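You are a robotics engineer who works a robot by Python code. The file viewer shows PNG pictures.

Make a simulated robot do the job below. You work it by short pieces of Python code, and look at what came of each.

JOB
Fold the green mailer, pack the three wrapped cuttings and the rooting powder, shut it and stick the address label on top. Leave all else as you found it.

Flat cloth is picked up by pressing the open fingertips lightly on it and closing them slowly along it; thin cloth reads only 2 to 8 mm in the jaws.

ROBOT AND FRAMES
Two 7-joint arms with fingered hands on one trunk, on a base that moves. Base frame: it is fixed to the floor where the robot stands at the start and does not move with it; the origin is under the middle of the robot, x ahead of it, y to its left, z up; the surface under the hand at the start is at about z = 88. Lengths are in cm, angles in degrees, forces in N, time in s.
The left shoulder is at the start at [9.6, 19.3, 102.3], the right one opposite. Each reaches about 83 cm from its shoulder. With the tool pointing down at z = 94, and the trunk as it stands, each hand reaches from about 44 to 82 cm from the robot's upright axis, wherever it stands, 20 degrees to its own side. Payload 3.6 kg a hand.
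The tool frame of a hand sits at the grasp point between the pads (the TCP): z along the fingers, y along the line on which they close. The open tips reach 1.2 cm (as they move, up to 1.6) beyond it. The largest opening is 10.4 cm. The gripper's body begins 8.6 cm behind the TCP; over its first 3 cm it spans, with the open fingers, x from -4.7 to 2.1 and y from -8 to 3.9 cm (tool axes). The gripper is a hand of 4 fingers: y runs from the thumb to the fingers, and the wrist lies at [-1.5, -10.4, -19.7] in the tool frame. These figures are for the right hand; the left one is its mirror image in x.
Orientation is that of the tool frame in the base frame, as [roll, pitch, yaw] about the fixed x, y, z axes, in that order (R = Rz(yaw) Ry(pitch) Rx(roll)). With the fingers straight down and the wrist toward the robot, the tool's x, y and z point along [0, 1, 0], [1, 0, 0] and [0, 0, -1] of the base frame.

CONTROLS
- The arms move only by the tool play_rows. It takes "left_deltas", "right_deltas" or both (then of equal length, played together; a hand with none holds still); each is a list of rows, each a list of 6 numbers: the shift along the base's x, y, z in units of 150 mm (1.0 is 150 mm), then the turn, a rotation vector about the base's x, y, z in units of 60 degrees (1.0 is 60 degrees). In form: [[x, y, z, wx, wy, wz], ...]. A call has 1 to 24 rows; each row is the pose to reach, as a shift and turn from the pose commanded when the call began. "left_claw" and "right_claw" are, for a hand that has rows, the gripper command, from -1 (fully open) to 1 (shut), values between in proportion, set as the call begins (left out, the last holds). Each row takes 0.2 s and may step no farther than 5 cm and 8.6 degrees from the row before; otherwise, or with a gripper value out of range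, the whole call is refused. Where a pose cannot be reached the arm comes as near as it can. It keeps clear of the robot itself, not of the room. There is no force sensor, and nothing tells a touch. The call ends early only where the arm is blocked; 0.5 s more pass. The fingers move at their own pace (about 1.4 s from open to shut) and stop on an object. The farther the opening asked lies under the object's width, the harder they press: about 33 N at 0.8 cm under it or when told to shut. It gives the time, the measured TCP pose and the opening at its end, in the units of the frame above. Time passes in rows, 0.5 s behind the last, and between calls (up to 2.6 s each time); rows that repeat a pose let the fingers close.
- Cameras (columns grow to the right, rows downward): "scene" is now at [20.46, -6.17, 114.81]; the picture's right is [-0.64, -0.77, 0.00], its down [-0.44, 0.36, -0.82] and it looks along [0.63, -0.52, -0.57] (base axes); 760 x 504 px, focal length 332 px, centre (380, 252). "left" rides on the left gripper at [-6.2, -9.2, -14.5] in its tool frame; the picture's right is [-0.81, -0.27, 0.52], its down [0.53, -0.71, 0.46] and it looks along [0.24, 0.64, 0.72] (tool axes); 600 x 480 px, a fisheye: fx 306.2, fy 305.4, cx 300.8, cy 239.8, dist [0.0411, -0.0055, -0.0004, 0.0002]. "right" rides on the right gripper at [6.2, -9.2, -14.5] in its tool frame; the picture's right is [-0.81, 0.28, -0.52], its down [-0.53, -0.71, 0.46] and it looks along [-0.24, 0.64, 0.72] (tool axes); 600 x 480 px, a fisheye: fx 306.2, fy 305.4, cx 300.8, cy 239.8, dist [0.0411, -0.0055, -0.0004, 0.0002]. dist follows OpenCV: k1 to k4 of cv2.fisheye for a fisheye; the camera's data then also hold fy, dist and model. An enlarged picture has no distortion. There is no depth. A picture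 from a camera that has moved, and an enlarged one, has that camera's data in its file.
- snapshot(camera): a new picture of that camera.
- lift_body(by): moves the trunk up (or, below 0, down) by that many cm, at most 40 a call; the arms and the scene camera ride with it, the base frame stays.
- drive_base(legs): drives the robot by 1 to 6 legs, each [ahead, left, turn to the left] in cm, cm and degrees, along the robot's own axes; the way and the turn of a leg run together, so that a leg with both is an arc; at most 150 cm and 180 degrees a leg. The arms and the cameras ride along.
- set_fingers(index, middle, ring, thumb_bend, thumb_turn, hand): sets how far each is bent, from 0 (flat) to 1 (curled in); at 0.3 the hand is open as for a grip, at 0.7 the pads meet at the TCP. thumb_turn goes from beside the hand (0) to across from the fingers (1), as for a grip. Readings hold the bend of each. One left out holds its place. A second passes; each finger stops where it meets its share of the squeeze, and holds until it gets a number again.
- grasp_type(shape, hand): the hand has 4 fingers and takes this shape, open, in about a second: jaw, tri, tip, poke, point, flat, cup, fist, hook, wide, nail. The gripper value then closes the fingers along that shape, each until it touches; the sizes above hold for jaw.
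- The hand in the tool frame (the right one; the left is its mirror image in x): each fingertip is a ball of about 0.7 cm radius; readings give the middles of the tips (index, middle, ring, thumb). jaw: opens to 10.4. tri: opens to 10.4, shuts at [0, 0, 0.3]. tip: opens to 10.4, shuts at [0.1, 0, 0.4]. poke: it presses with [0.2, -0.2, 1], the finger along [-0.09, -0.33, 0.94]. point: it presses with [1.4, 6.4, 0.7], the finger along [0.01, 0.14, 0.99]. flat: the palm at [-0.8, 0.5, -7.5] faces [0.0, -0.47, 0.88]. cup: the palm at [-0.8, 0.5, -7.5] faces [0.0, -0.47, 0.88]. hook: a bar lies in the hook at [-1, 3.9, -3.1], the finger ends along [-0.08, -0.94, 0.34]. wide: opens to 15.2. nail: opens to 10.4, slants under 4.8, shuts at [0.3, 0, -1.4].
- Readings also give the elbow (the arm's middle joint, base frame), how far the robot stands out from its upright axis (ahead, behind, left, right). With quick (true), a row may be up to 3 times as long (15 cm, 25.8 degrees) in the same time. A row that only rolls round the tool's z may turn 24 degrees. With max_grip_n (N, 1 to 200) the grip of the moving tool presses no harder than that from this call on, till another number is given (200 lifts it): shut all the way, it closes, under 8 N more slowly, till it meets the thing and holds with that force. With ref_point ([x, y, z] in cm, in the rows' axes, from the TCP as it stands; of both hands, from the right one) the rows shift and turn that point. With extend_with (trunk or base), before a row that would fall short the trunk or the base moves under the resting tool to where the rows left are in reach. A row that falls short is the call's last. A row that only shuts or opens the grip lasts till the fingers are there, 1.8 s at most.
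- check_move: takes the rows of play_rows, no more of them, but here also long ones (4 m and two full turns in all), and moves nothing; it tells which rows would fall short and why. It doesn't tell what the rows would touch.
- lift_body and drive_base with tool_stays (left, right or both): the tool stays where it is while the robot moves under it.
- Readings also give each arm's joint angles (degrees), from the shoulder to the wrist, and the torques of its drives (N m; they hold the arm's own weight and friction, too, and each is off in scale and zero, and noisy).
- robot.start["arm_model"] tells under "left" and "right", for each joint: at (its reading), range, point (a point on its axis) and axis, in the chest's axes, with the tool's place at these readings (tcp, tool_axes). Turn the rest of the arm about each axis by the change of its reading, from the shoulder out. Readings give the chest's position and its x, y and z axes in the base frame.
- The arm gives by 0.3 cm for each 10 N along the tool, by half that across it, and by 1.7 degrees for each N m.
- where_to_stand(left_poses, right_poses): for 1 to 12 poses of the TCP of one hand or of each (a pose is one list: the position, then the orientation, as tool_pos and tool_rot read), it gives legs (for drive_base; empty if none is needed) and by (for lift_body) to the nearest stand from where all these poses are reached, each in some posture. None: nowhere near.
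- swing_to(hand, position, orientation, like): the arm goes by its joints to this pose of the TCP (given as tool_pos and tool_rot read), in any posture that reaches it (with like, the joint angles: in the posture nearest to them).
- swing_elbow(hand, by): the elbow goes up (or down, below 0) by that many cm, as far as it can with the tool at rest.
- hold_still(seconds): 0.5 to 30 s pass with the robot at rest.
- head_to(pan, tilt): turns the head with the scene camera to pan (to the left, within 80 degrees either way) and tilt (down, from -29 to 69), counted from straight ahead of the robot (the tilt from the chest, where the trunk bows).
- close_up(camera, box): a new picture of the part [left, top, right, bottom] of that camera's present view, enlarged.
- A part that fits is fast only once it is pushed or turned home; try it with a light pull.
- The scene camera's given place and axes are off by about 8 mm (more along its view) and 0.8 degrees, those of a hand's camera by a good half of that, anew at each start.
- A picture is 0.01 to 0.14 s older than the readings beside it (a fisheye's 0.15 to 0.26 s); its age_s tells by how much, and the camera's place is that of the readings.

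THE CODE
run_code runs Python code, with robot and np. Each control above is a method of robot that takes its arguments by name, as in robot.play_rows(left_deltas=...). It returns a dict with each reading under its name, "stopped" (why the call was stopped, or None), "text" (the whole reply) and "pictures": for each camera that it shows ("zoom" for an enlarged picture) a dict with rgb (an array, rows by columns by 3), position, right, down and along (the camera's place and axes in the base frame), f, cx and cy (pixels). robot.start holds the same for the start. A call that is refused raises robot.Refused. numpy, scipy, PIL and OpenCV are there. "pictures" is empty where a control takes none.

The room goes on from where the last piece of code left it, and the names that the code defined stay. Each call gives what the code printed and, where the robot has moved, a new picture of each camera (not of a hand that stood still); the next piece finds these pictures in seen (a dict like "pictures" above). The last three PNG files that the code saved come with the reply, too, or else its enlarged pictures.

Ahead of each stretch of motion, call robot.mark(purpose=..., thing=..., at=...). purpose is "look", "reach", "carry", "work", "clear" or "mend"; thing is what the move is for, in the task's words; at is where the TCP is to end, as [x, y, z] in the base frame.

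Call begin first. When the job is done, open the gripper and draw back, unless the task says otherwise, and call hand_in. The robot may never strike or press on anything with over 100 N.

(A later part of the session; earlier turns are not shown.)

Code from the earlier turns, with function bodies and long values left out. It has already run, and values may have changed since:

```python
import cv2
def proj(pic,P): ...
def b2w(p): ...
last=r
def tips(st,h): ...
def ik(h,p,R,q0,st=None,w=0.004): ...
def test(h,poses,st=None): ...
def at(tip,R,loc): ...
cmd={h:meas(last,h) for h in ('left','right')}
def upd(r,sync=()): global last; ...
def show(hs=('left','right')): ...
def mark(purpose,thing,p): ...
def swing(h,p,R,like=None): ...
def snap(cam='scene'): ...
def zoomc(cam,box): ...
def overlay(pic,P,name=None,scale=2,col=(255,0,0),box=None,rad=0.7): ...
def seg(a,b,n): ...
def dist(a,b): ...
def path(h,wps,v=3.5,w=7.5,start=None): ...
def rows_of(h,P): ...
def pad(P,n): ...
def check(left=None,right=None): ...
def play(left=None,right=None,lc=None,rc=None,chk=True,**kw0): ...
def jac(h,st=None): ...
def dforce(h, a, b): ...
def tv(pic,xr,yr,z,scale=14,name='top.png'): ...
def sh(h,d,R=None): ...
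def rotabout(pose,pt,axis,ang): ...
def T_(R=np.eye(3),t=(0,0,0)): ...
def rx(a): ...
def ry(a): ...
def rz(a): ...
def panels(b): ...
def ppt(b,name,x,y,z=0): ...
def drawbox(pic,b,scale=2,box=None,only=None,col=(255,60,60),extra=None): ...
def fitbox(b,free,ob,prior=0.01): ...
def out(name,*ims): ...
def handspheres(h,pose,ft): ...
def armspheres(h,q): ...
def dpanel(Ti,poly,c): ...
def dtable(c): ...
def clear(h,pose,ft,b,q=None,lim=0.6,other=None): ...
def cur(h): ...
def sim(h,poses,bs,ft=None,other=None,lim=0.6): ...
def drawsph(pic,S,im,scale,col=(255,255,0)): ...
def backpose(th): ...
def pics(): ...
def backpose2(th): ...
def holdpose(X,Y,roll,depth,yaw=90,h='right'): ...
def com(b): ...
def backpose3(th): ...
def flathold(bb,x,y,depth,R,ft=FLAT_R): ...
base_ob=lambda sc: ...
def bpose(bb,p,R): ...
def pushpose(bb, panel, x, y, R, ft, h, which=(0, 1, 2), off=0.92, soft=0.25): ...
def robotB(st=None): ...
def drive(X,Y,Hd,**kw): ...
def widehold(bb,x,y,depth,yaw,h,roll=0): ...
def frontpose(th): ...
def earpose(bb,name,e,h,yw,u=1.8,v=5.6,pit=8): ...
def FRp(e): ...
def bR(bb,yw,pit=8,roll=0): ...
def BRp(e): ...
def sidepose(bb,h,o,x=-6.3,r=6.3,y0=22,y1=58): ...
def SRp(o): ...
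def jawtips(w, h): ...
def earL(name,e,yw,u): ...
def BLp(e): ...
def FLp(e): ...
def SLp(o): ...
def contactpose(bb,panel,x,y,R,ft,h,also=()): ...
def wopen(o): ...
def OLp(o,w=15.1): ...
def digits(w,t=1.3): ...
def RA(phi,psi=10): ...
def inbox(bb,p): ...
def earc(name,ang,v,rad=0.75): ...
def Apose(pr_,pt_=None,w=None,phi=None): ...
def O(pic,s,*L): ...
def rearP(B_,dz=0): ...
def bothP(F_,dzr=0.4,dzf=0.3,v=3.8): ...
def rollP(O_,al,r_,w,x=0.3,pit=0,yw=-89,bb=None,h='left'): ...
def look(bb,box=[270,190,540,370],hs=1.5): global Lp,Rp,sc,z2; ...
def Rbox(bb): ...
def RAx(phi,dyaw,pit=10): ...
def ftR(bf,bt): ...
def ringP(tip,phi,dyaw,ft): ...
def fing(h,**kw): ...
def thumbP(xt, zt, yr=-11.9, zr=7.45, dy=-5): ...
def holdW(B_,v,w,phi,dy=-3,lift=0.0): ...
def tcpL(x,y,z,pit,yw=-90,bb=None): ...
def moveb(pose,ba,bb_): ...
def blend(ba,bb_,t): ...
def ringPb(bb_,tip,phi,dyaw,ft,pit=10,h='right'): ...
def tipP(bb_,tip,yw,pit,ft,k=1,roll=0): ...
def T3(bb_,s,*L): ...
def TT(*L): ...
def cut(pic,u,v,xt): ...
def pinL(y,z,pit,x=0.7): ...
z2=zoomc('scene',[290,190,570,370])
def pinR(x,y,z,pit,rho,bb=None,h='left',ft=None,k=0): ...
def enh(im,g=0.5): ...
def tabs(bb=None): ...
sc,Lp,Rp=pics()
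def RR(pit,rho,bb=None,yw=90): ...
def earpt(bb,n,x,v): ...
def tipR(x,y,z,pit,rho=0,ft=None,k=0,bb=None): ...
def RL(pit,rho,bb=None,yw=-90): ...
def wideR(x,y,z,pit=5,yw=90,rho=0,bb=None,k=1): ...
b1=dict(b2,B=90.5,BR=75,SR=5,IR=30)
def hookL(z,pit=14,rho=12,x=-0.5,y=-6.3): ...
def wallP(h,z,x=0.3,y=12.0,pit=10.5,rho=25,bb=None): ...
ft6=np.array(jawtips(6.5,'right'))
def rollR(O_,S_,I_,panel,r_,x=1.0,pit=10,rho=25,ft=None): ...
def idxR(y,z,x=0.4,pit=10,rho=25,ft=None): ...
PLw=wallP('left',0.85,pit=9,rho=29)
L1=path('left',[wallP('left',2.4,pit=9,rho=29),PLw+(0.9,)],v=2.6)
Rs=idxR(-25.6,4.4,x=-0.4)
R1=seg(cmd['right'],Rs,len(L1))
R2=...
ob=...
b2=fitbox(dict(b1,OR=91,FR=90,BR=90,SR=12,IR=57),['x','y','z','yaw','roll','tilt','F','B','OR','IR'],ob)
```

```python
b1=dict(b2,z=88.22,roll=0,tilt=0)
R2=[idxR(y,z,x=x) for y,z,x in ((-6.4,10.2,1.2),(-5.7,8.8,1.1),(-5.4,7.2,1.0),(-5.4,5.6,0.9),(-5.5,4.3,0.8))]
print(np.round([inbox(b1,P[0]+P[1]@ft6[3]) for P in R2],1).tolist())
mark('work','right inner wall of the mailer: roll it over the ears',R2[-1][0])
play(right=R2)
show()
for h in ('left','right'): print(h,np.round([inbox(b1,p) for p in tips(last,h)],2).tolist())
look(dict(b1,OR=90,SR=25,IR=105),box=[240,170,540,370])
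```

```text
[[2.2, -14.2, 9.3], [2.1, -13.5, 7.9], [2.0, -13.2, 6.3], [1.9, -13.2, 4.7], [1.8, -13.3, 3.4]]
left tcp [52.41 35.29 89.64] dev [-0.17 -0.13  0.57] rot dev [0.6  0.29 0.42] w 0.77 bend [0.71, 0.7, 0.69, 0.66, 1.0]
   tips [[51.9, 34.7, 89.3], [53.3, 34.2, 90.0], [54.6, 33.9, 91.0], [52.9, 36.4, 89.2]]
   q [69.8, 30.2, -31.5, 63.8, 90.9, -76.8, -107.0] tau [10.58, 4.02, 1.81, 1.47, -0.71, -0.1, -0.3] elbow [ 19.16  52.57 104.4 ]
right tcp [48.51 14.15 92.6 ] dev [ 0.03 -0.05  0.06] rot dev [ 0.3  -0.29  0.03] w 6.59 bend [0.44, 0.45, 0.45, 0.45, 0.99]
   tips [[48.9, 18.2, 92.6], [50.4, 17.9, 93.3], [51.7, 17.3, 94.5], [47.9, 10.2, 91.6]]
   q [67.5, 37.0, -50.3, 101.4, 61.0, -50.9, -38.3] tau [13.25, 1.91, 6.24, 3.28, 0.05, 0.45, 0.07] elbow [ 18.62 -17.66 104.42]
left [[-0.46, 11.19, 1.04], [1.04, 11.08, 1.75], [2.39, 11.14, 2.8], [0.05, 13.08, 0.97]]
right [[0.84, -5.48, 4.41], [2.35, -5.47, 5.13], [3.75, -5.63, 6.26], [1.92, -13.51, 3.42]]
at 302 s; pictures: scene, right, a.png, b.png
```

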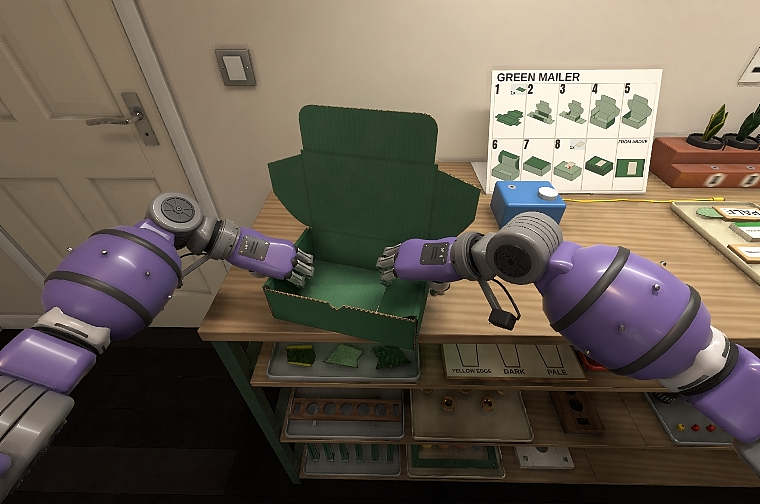

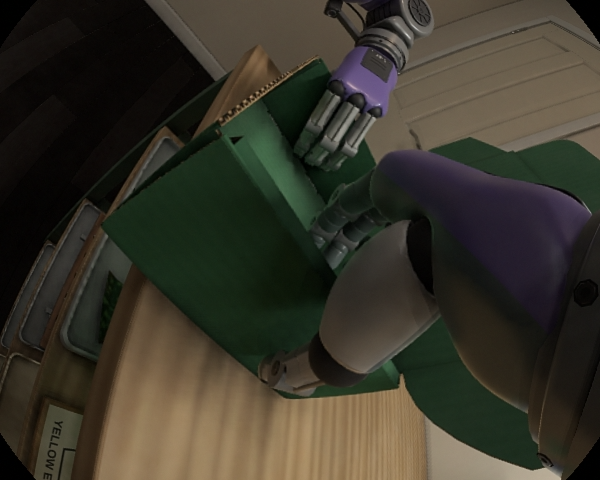

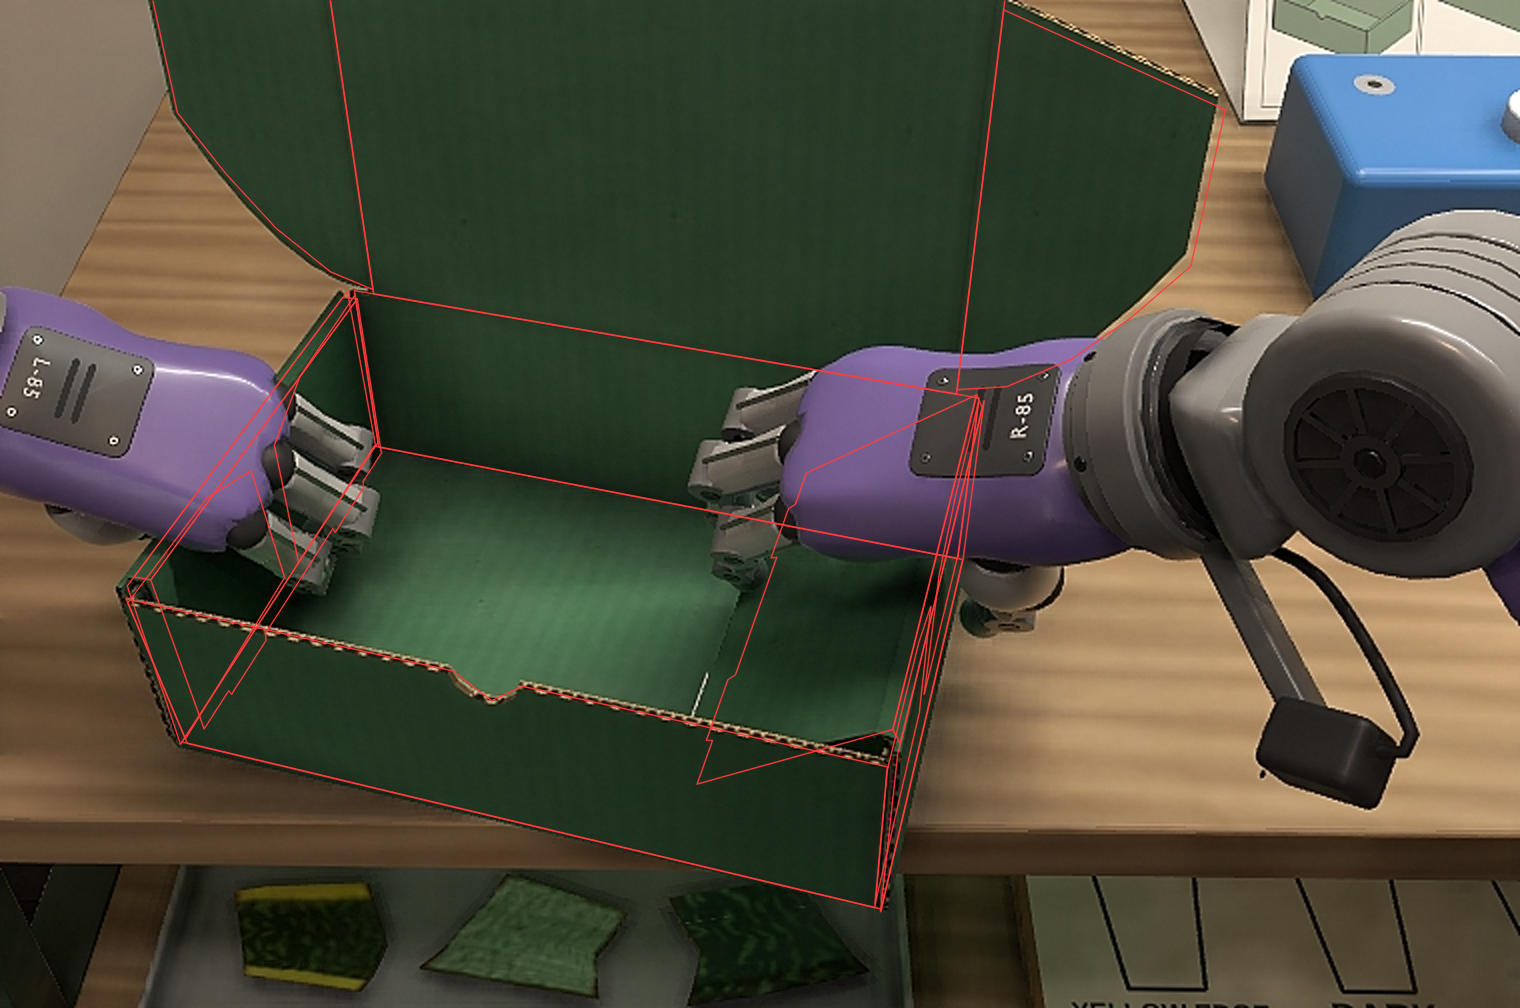

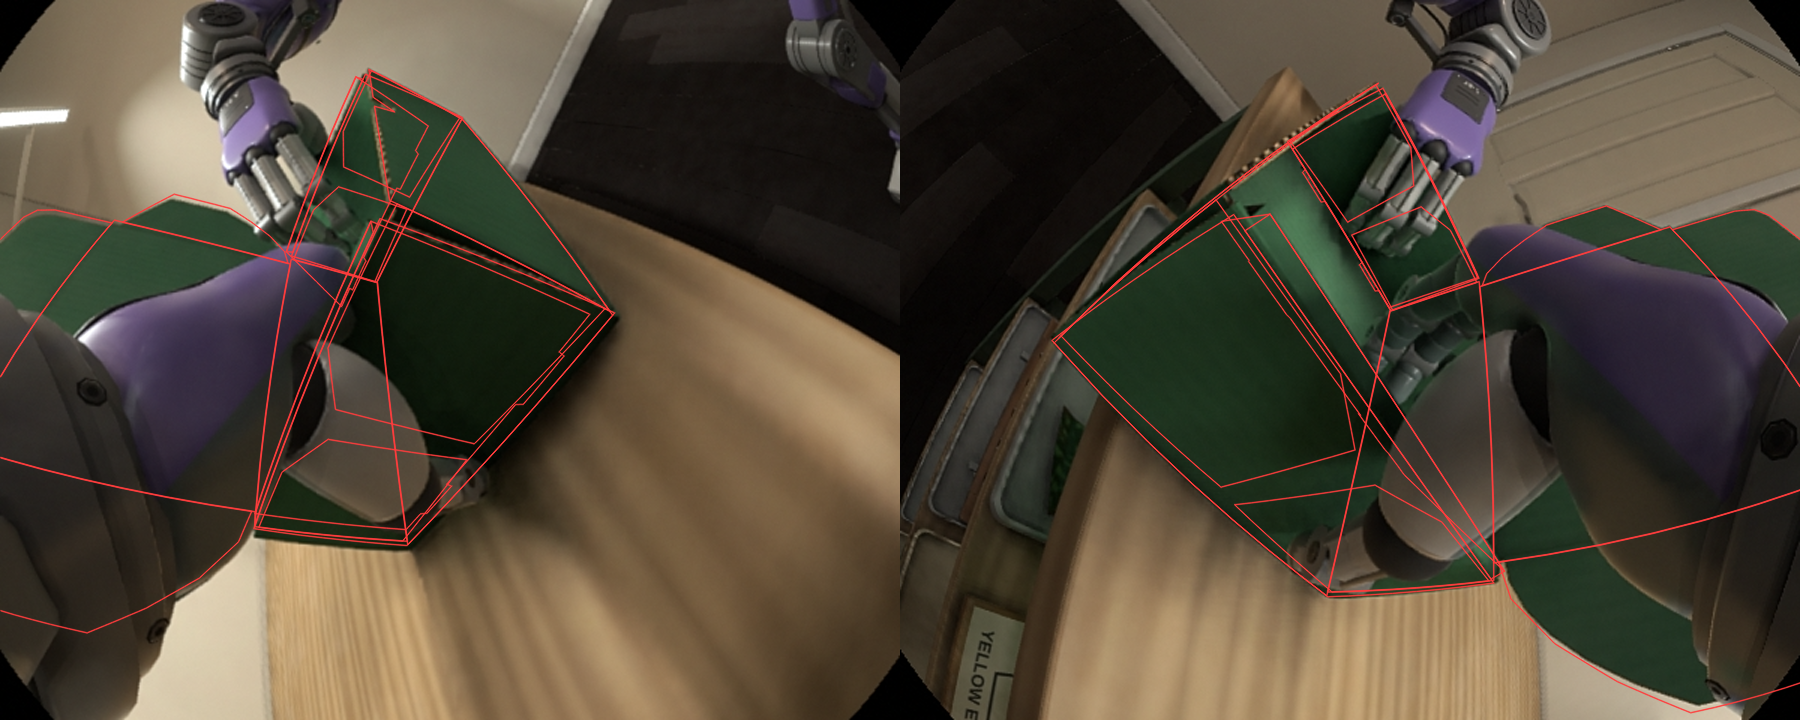

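```python
Pm=wallP('right',3.9,x=1.3,y=10.6,pit=10,rho=25); print(inbox(b1,cmd['right'][0]))
mark('work','right inner wall of the mailer: press it out against the ears',wallP('right',2.8,x=1.2,y=11.9)[0])
play(right=seg(cmd['right'],Pm,4),rc=1-2*3.8/15.2)
print(last['right_grip_width'],last['right_bend'],np.round([inbox(b1,p) for p in tips(last,'right')],2).tolist())
Pn=wallP('right',2.9,x=1.2,y=11.85,pit=9.5,rho=28)
play(right=seg(cmd['right'],Pn,4)+[Pn],rc=1-2*1.2/15.2)
show()
for h in ('left','right'): print(h,np.round([inbox(b1,p) for p in tips(last,h)],2).tolist())
look(dict(b1,OR=90,SR=55,IR=123),box=[240,170,540,370])
```

```text
[ 1.45 -9.49  4.32]
4.4 [0.52, 0.55, 0.56, 0.54, 1.0] [[0.78, -7.48, 3.88], [2.3, -7.93, 4.61], [3.75, -8.06, 5.57], [1.68, -13.08, 3.36]]
left tcp [52.4  35.29 89.62] dev [-0.18 -0.14  0.55] rot dev [0.6  0.28 0.32] w 0.83 bend [0.71, 0.7, 0.68, 0.66, 1.0]
   tips [[51.8, 34.7, 89.3], [53.3, 34.1, 90.0], [54.5, 33.9, 91.1], [52.8, 36.4, 89.3]]
   q [69.9, 30.1, -31.6, 63.8, 90.8, -76.9, -107.0] tau [10.89, 4.77, 2.26, 1.34, -0.7, -0.23, -0.24] elbow [ 19.26  52.33 104.24]
right tcp [47.69 12.19 91.48] dev [0.06 0.21 0.36] rot dev [ 0.26 -0.38  0.05] w 2.35 bend [0.6, 0.61, 0.64, 0.63, 1.0]
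   tips [[47.6, 14.4, 91.2], [49.1, 13.9, 91.9], [50.4, 13.1, 93.0], [47.6, 10.9, 91.1]]
   q [64.0, 40.9, -49.9, 104.5, 59.2, -47.6, -39.8] tau [10.9, 5.47, 5.47, 1.28, -0.3, -0.76, 0.07] elbow [ 16.74 -19.19 103.88]
left [[-0.53, 11.15, 1.12], [1.02, 11.0, 1.79], [2.21, 11.12, 2.83], [0.02, 13.04, 1.03]]
right [[0.61, -9.55, 3.02], [2.11, -9.66, 3.71], [3.58, -10.1, 4.8], [1.41, -12.9, 2.93]]
at 305 s; pictures: scene, right, a.png, b.png
```

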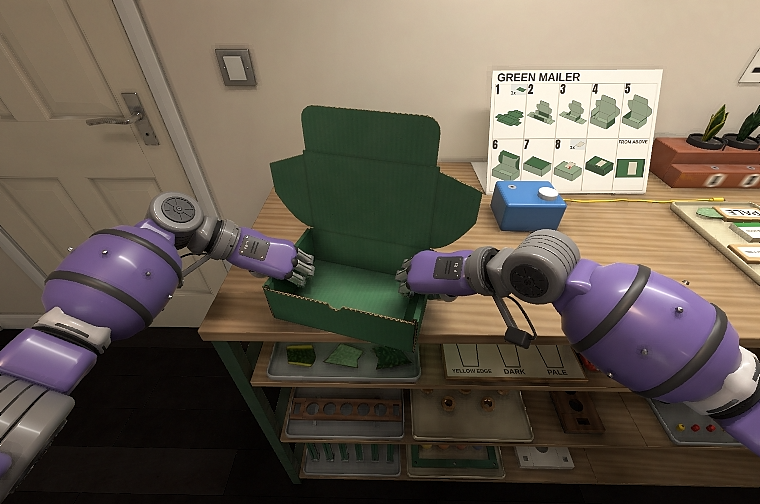

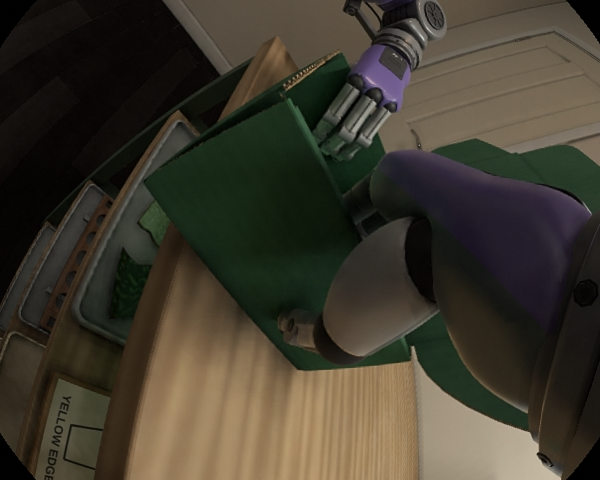

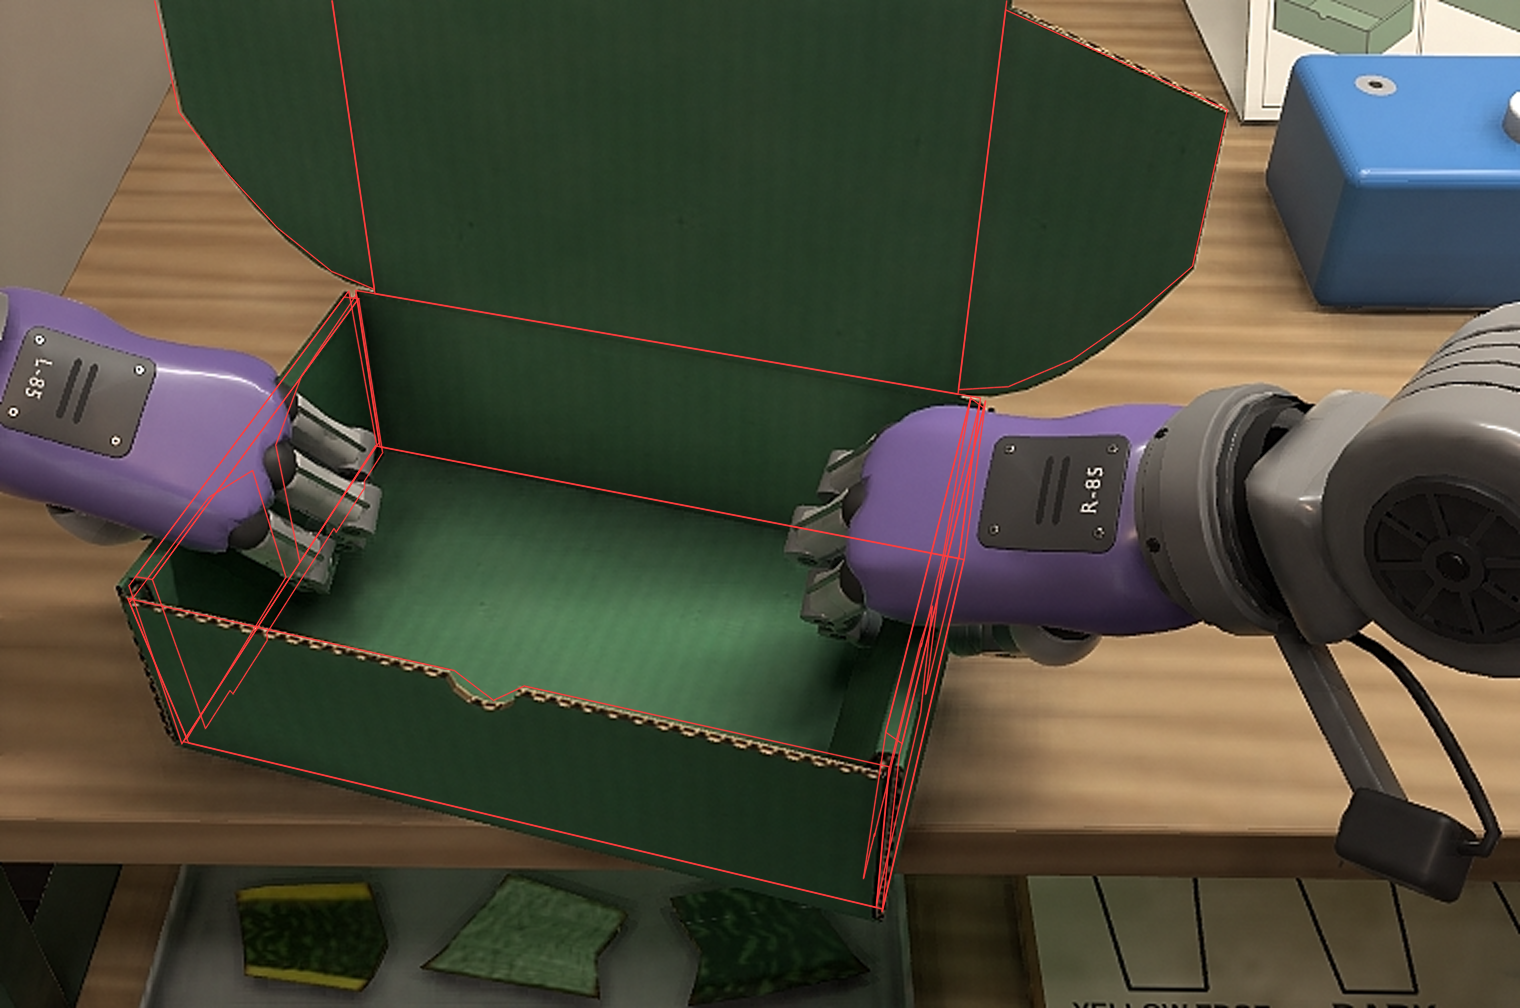

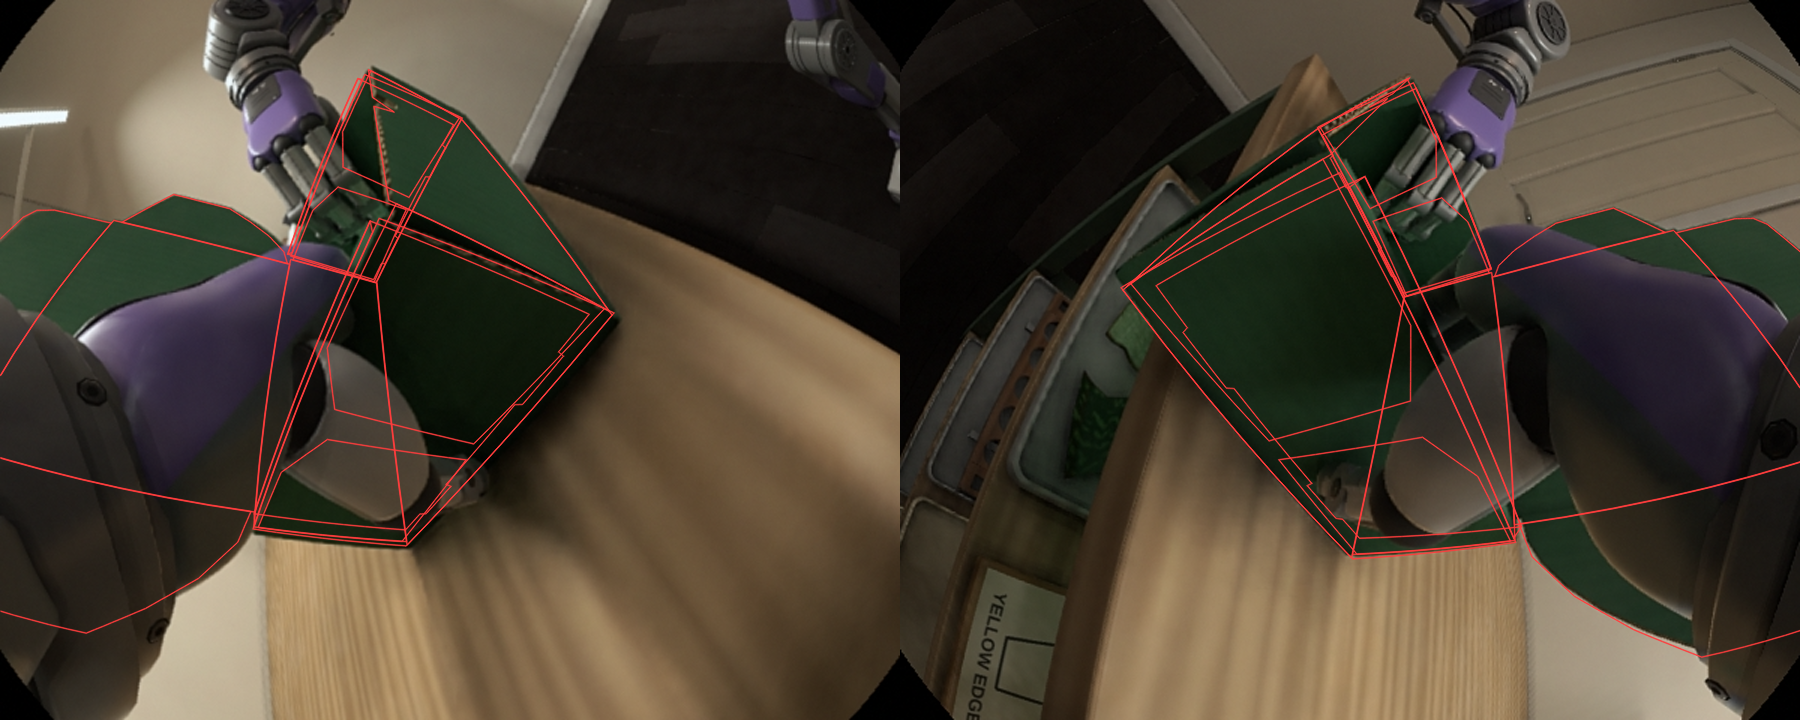

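```python
Pn=wallP('right',3.25,x=1.1,y=11.85,pit=9.5,rho=28)
play(right=[Pn]*3,rc=1-2*0.6/15.2)
show(('right',))
for h in ('right',): print(h,np.round([inbox(b1,p) for p in tips(last,h)],2).tolist())
def tabsR(bb=None):
    bb=b1 if bb is None else bb
    sc,Lp,Rp=pics()
    u,v=np.ravel(proj(sc,b2w(ppt(bb,'base',-4.5,-11.3,5.0))))[:2]
    za=zoomc('scene',[int(u-30),int(v-25),int(u+30),int(v+30)])
    u,v=np.ravel(proj(Rp,b2w(ppt(bb,'base',-7,-11.8,7.8))))[:2]
    zb=zoomc('right',[int(u-40),int(v-40),int(u+40),int(v+40)])
    out('c.png',cv2.resize(enh(za['rgb'],0.6),None,fx=1.4,fy=1.4),cv2.resize(enh(zb['rgb'],0.6),None,fx=1.4,fy=1.4))
tabsR()
```

```text
right tcp [47.56 11.76 91.48] dev [ 0.03 -0.24  0.01] rot dev [-0.23  0.16 -0.18] w 1.5 bend [0.7, 0.69, 0.67, 0.66, 1.0]
   tips [[47.4, 13.0, 91.3], [48.8, 12.7, 92.0], [50.1, 12.3, 93.0], [47.4, 11.0, 91.3]]
   q [64.1, 41.3, -49.8, 105.0, 59.0, -48.3, -39.3] tau [13.33, 1.71, 7.0, 4.65, 0.29, 1.17, 0.14] elbow [ 16.81 -19.39 104.21]
right [[0.75, -10.94, 3.07], [2.2, -10.89, 3.75], [3.53, -10.92, 4.78], [1.25, -12.86, 3.12]]
at 306 s; pictures: scene, right, c.png
```

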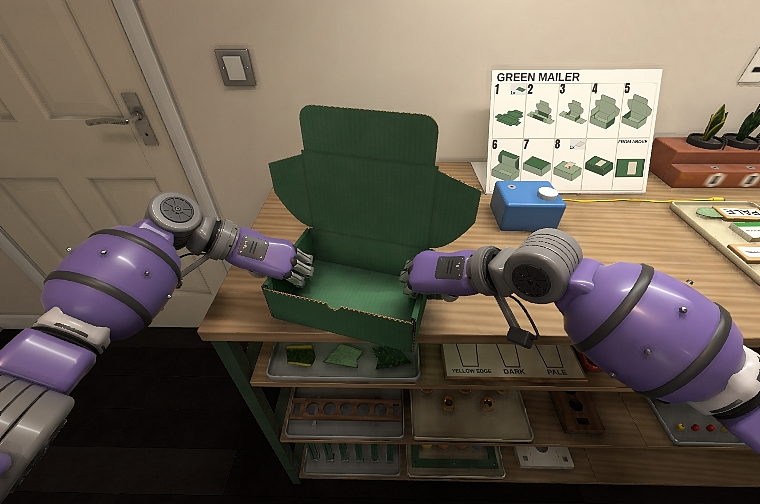

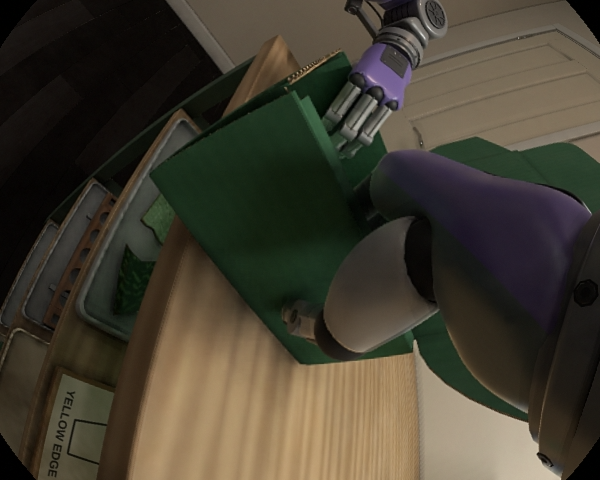

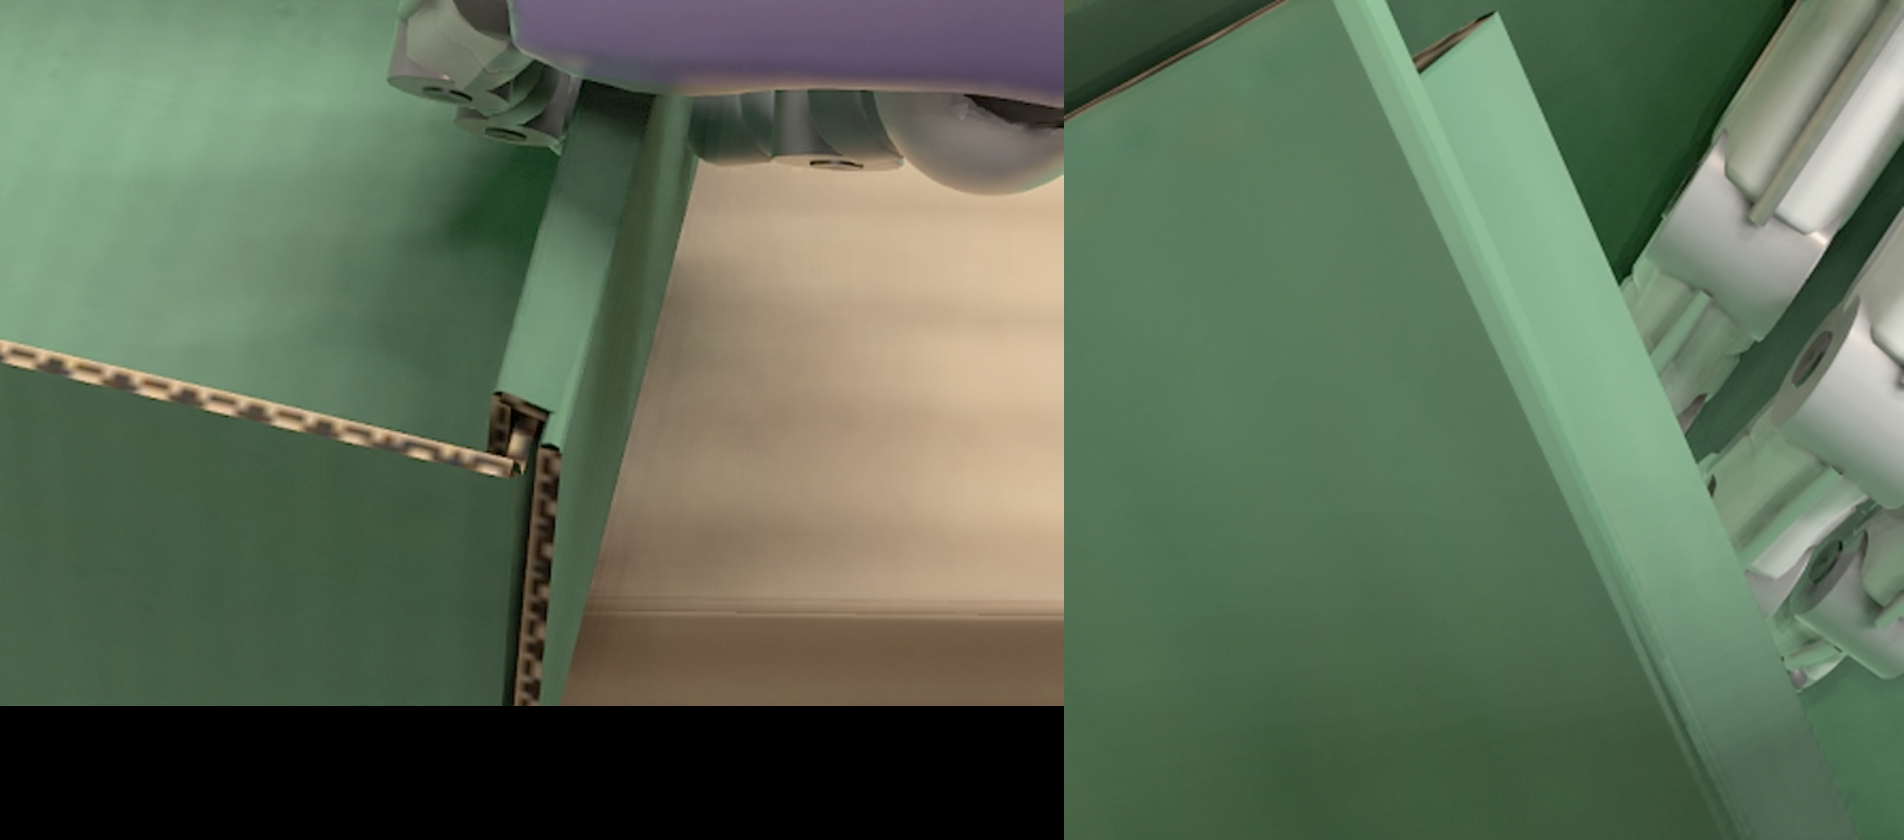

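```python
Pa=wallP('right',2.6,x=1.2,y=12.0,pit=9,rho=29); Pb=wallP('right',0.5,x=1.2,y=12.0,pit=9,rho=29)
mark('work','right inner wall of the mailer: press its tabs into the slots',Pb[0])
play(right=[cmd['right'],Pa]+seg(Pa,Pb,3),rc=1-2*1.45/15.2)
show()
for h in ('right',): print(h,np.round([inbox(b1,p) for p in tips(last,h)],2).tolist())
tabsR()
```

```text
left tcp [52.4  35.31 89.63] dev [-0.18 -0.11  0.56] rot dev [0.55 0.09 0.32] w 0.77 bend [0.71, 0.7, 0.68, 0.66, 1.0]
   tips [[51.8, 34.7, 89.1], [53.2, 34.2, 90.0], [54.5, 33.9, 91.0], [52.8, 36.4, 89.3]]
   q [69.9, 30.0, -31.5, 63.2, 91.0, -76.9, -107.4] tau [10.78, 3.71, 1.33, 2.42, -0.3, -0.75, -0.2] elbow [ 19.26  52.33 104.24]
right tcp [47.8  11.91 89.87] dev [0.21 0.07 1.15] rot dev [0.95 0.16 0.04] w 1.48 bend [0.67, 0.67, 0.67, 0.65, 1.0]
   tips [[47.6, 13.3, 89.6], [49.1, 12.9, 90.4], [50.3, 12.4, 91.3], [47.7, 10.9, 89.5]]
   q [62.4, 40.6, -50.4, 103.0, 58.2, -45.3, -41.0] tau [3.98, 3.73, -0.95, -1.09, -0.37, -1.51, -0.45] elbow [ 16.12 -18.9  103.4 ]
right [[0.88, -10.57, 1.36], [2.36, -10.55, 2.15], [3.65, -10.75, 3.12], [1.59, -12.91, 1.3]]
at 307 s; pictures: scene, right, c.png
```

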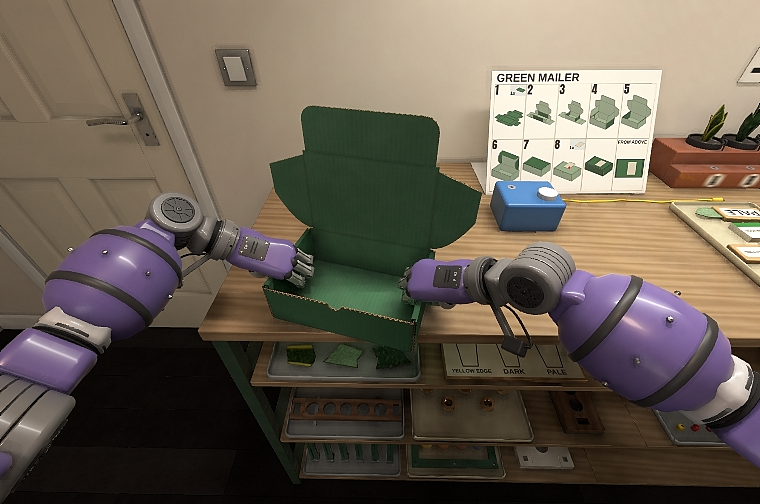

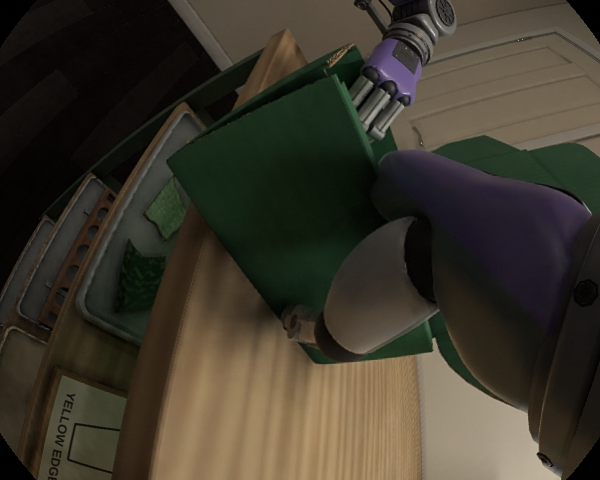

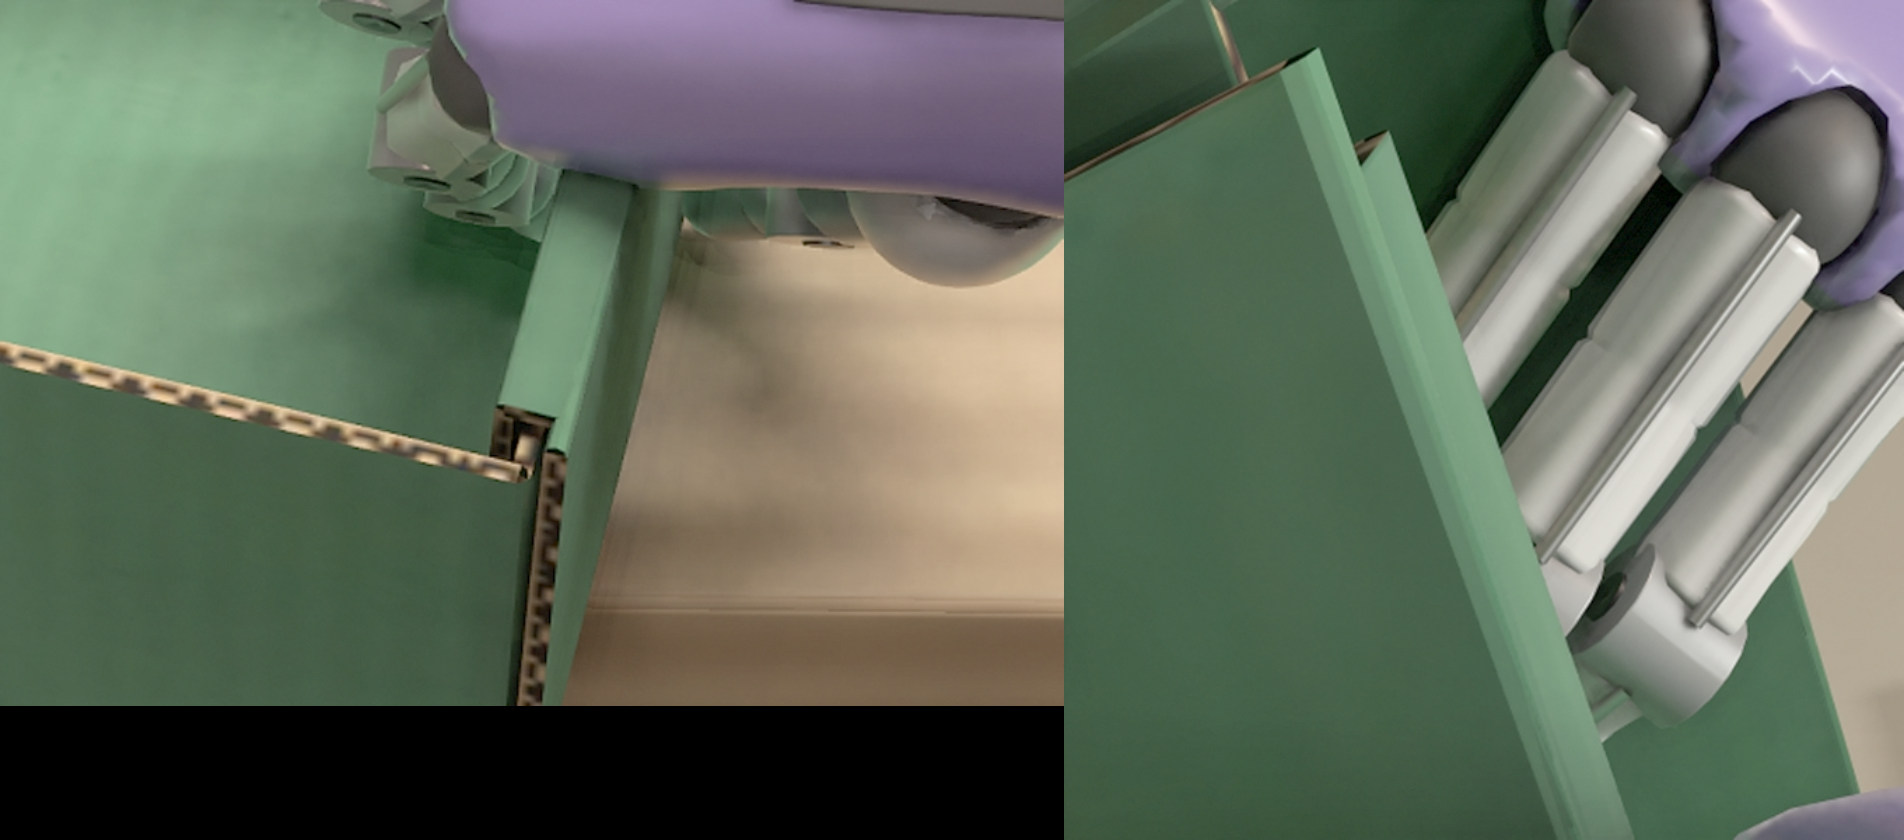

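```python
Pb=wallP('right',-0.35,x=1.2,y=11.95,pit=9,rho=29)
mark('work','right inner wall of the mailer: press its tabs into the slots',Pb[0])
play(right=seg(cmd['right'],Pb,3)+[Pb],rc=1-2*0.6/15.2)
show(('right',))
for h in ('right',): print(h,np.round([inbox(b1,p) for p in tips(last,h)],2).tolist())
tabsR()
sc,Lp,Rp=pics()
u,v=np.ravel(proj(Rp,b2w(ppt(b1,'base',-4.1,-12,0))))[:2]
zb=zoomc('right',[int(u-60),int(v-60),int(u+60),int(v+60)])
u,v=np.ravel(proj(sc,b2w(ppt(b1,'base',-7.2,11.6,7.8))))[:2]
za=zoomc('scene',[int(u-14),int(v-20),int(u+40),int(v+15)])
out('a.png',cv2.resize(enh(zb['rgb'],0.6),None,fx=1.4,fy=1.4),cv2.resize(enh(za['rgb'],0.6),None,fx=1.4,fy=1.4))
```

```text
right tcp [47.61 11.91 89.72] dev [0.   0.02 1.85] rot dev [ 0.94  0.78 -0.26] w 0.99 bend [0.7, 0.69, 0.68, 0.66, 1.0]
   tips [[47.4, 13.1, 89.4], [48.8, 12.6, 90.2], [50.2, 12.4, 91.2], [47.7, 11.0, 89.5]]
   q [62.4, 40.4, -50.4, 102.7, 58.2, -45.6, -40.6] tau [-1.62, 3.03, -5.8, -3.71, -0.46, -2.63, -0.61] elbow [ 16.45 -18.87 103.23]
right [[0.68, -10.86, 1.17], [2.14, -10.94, 2.02], [3.55, -10.84, 2.95], [1.53, -12.81, 1.31]]
at 309 s; pictures: scene, right, c.png, a.png
```

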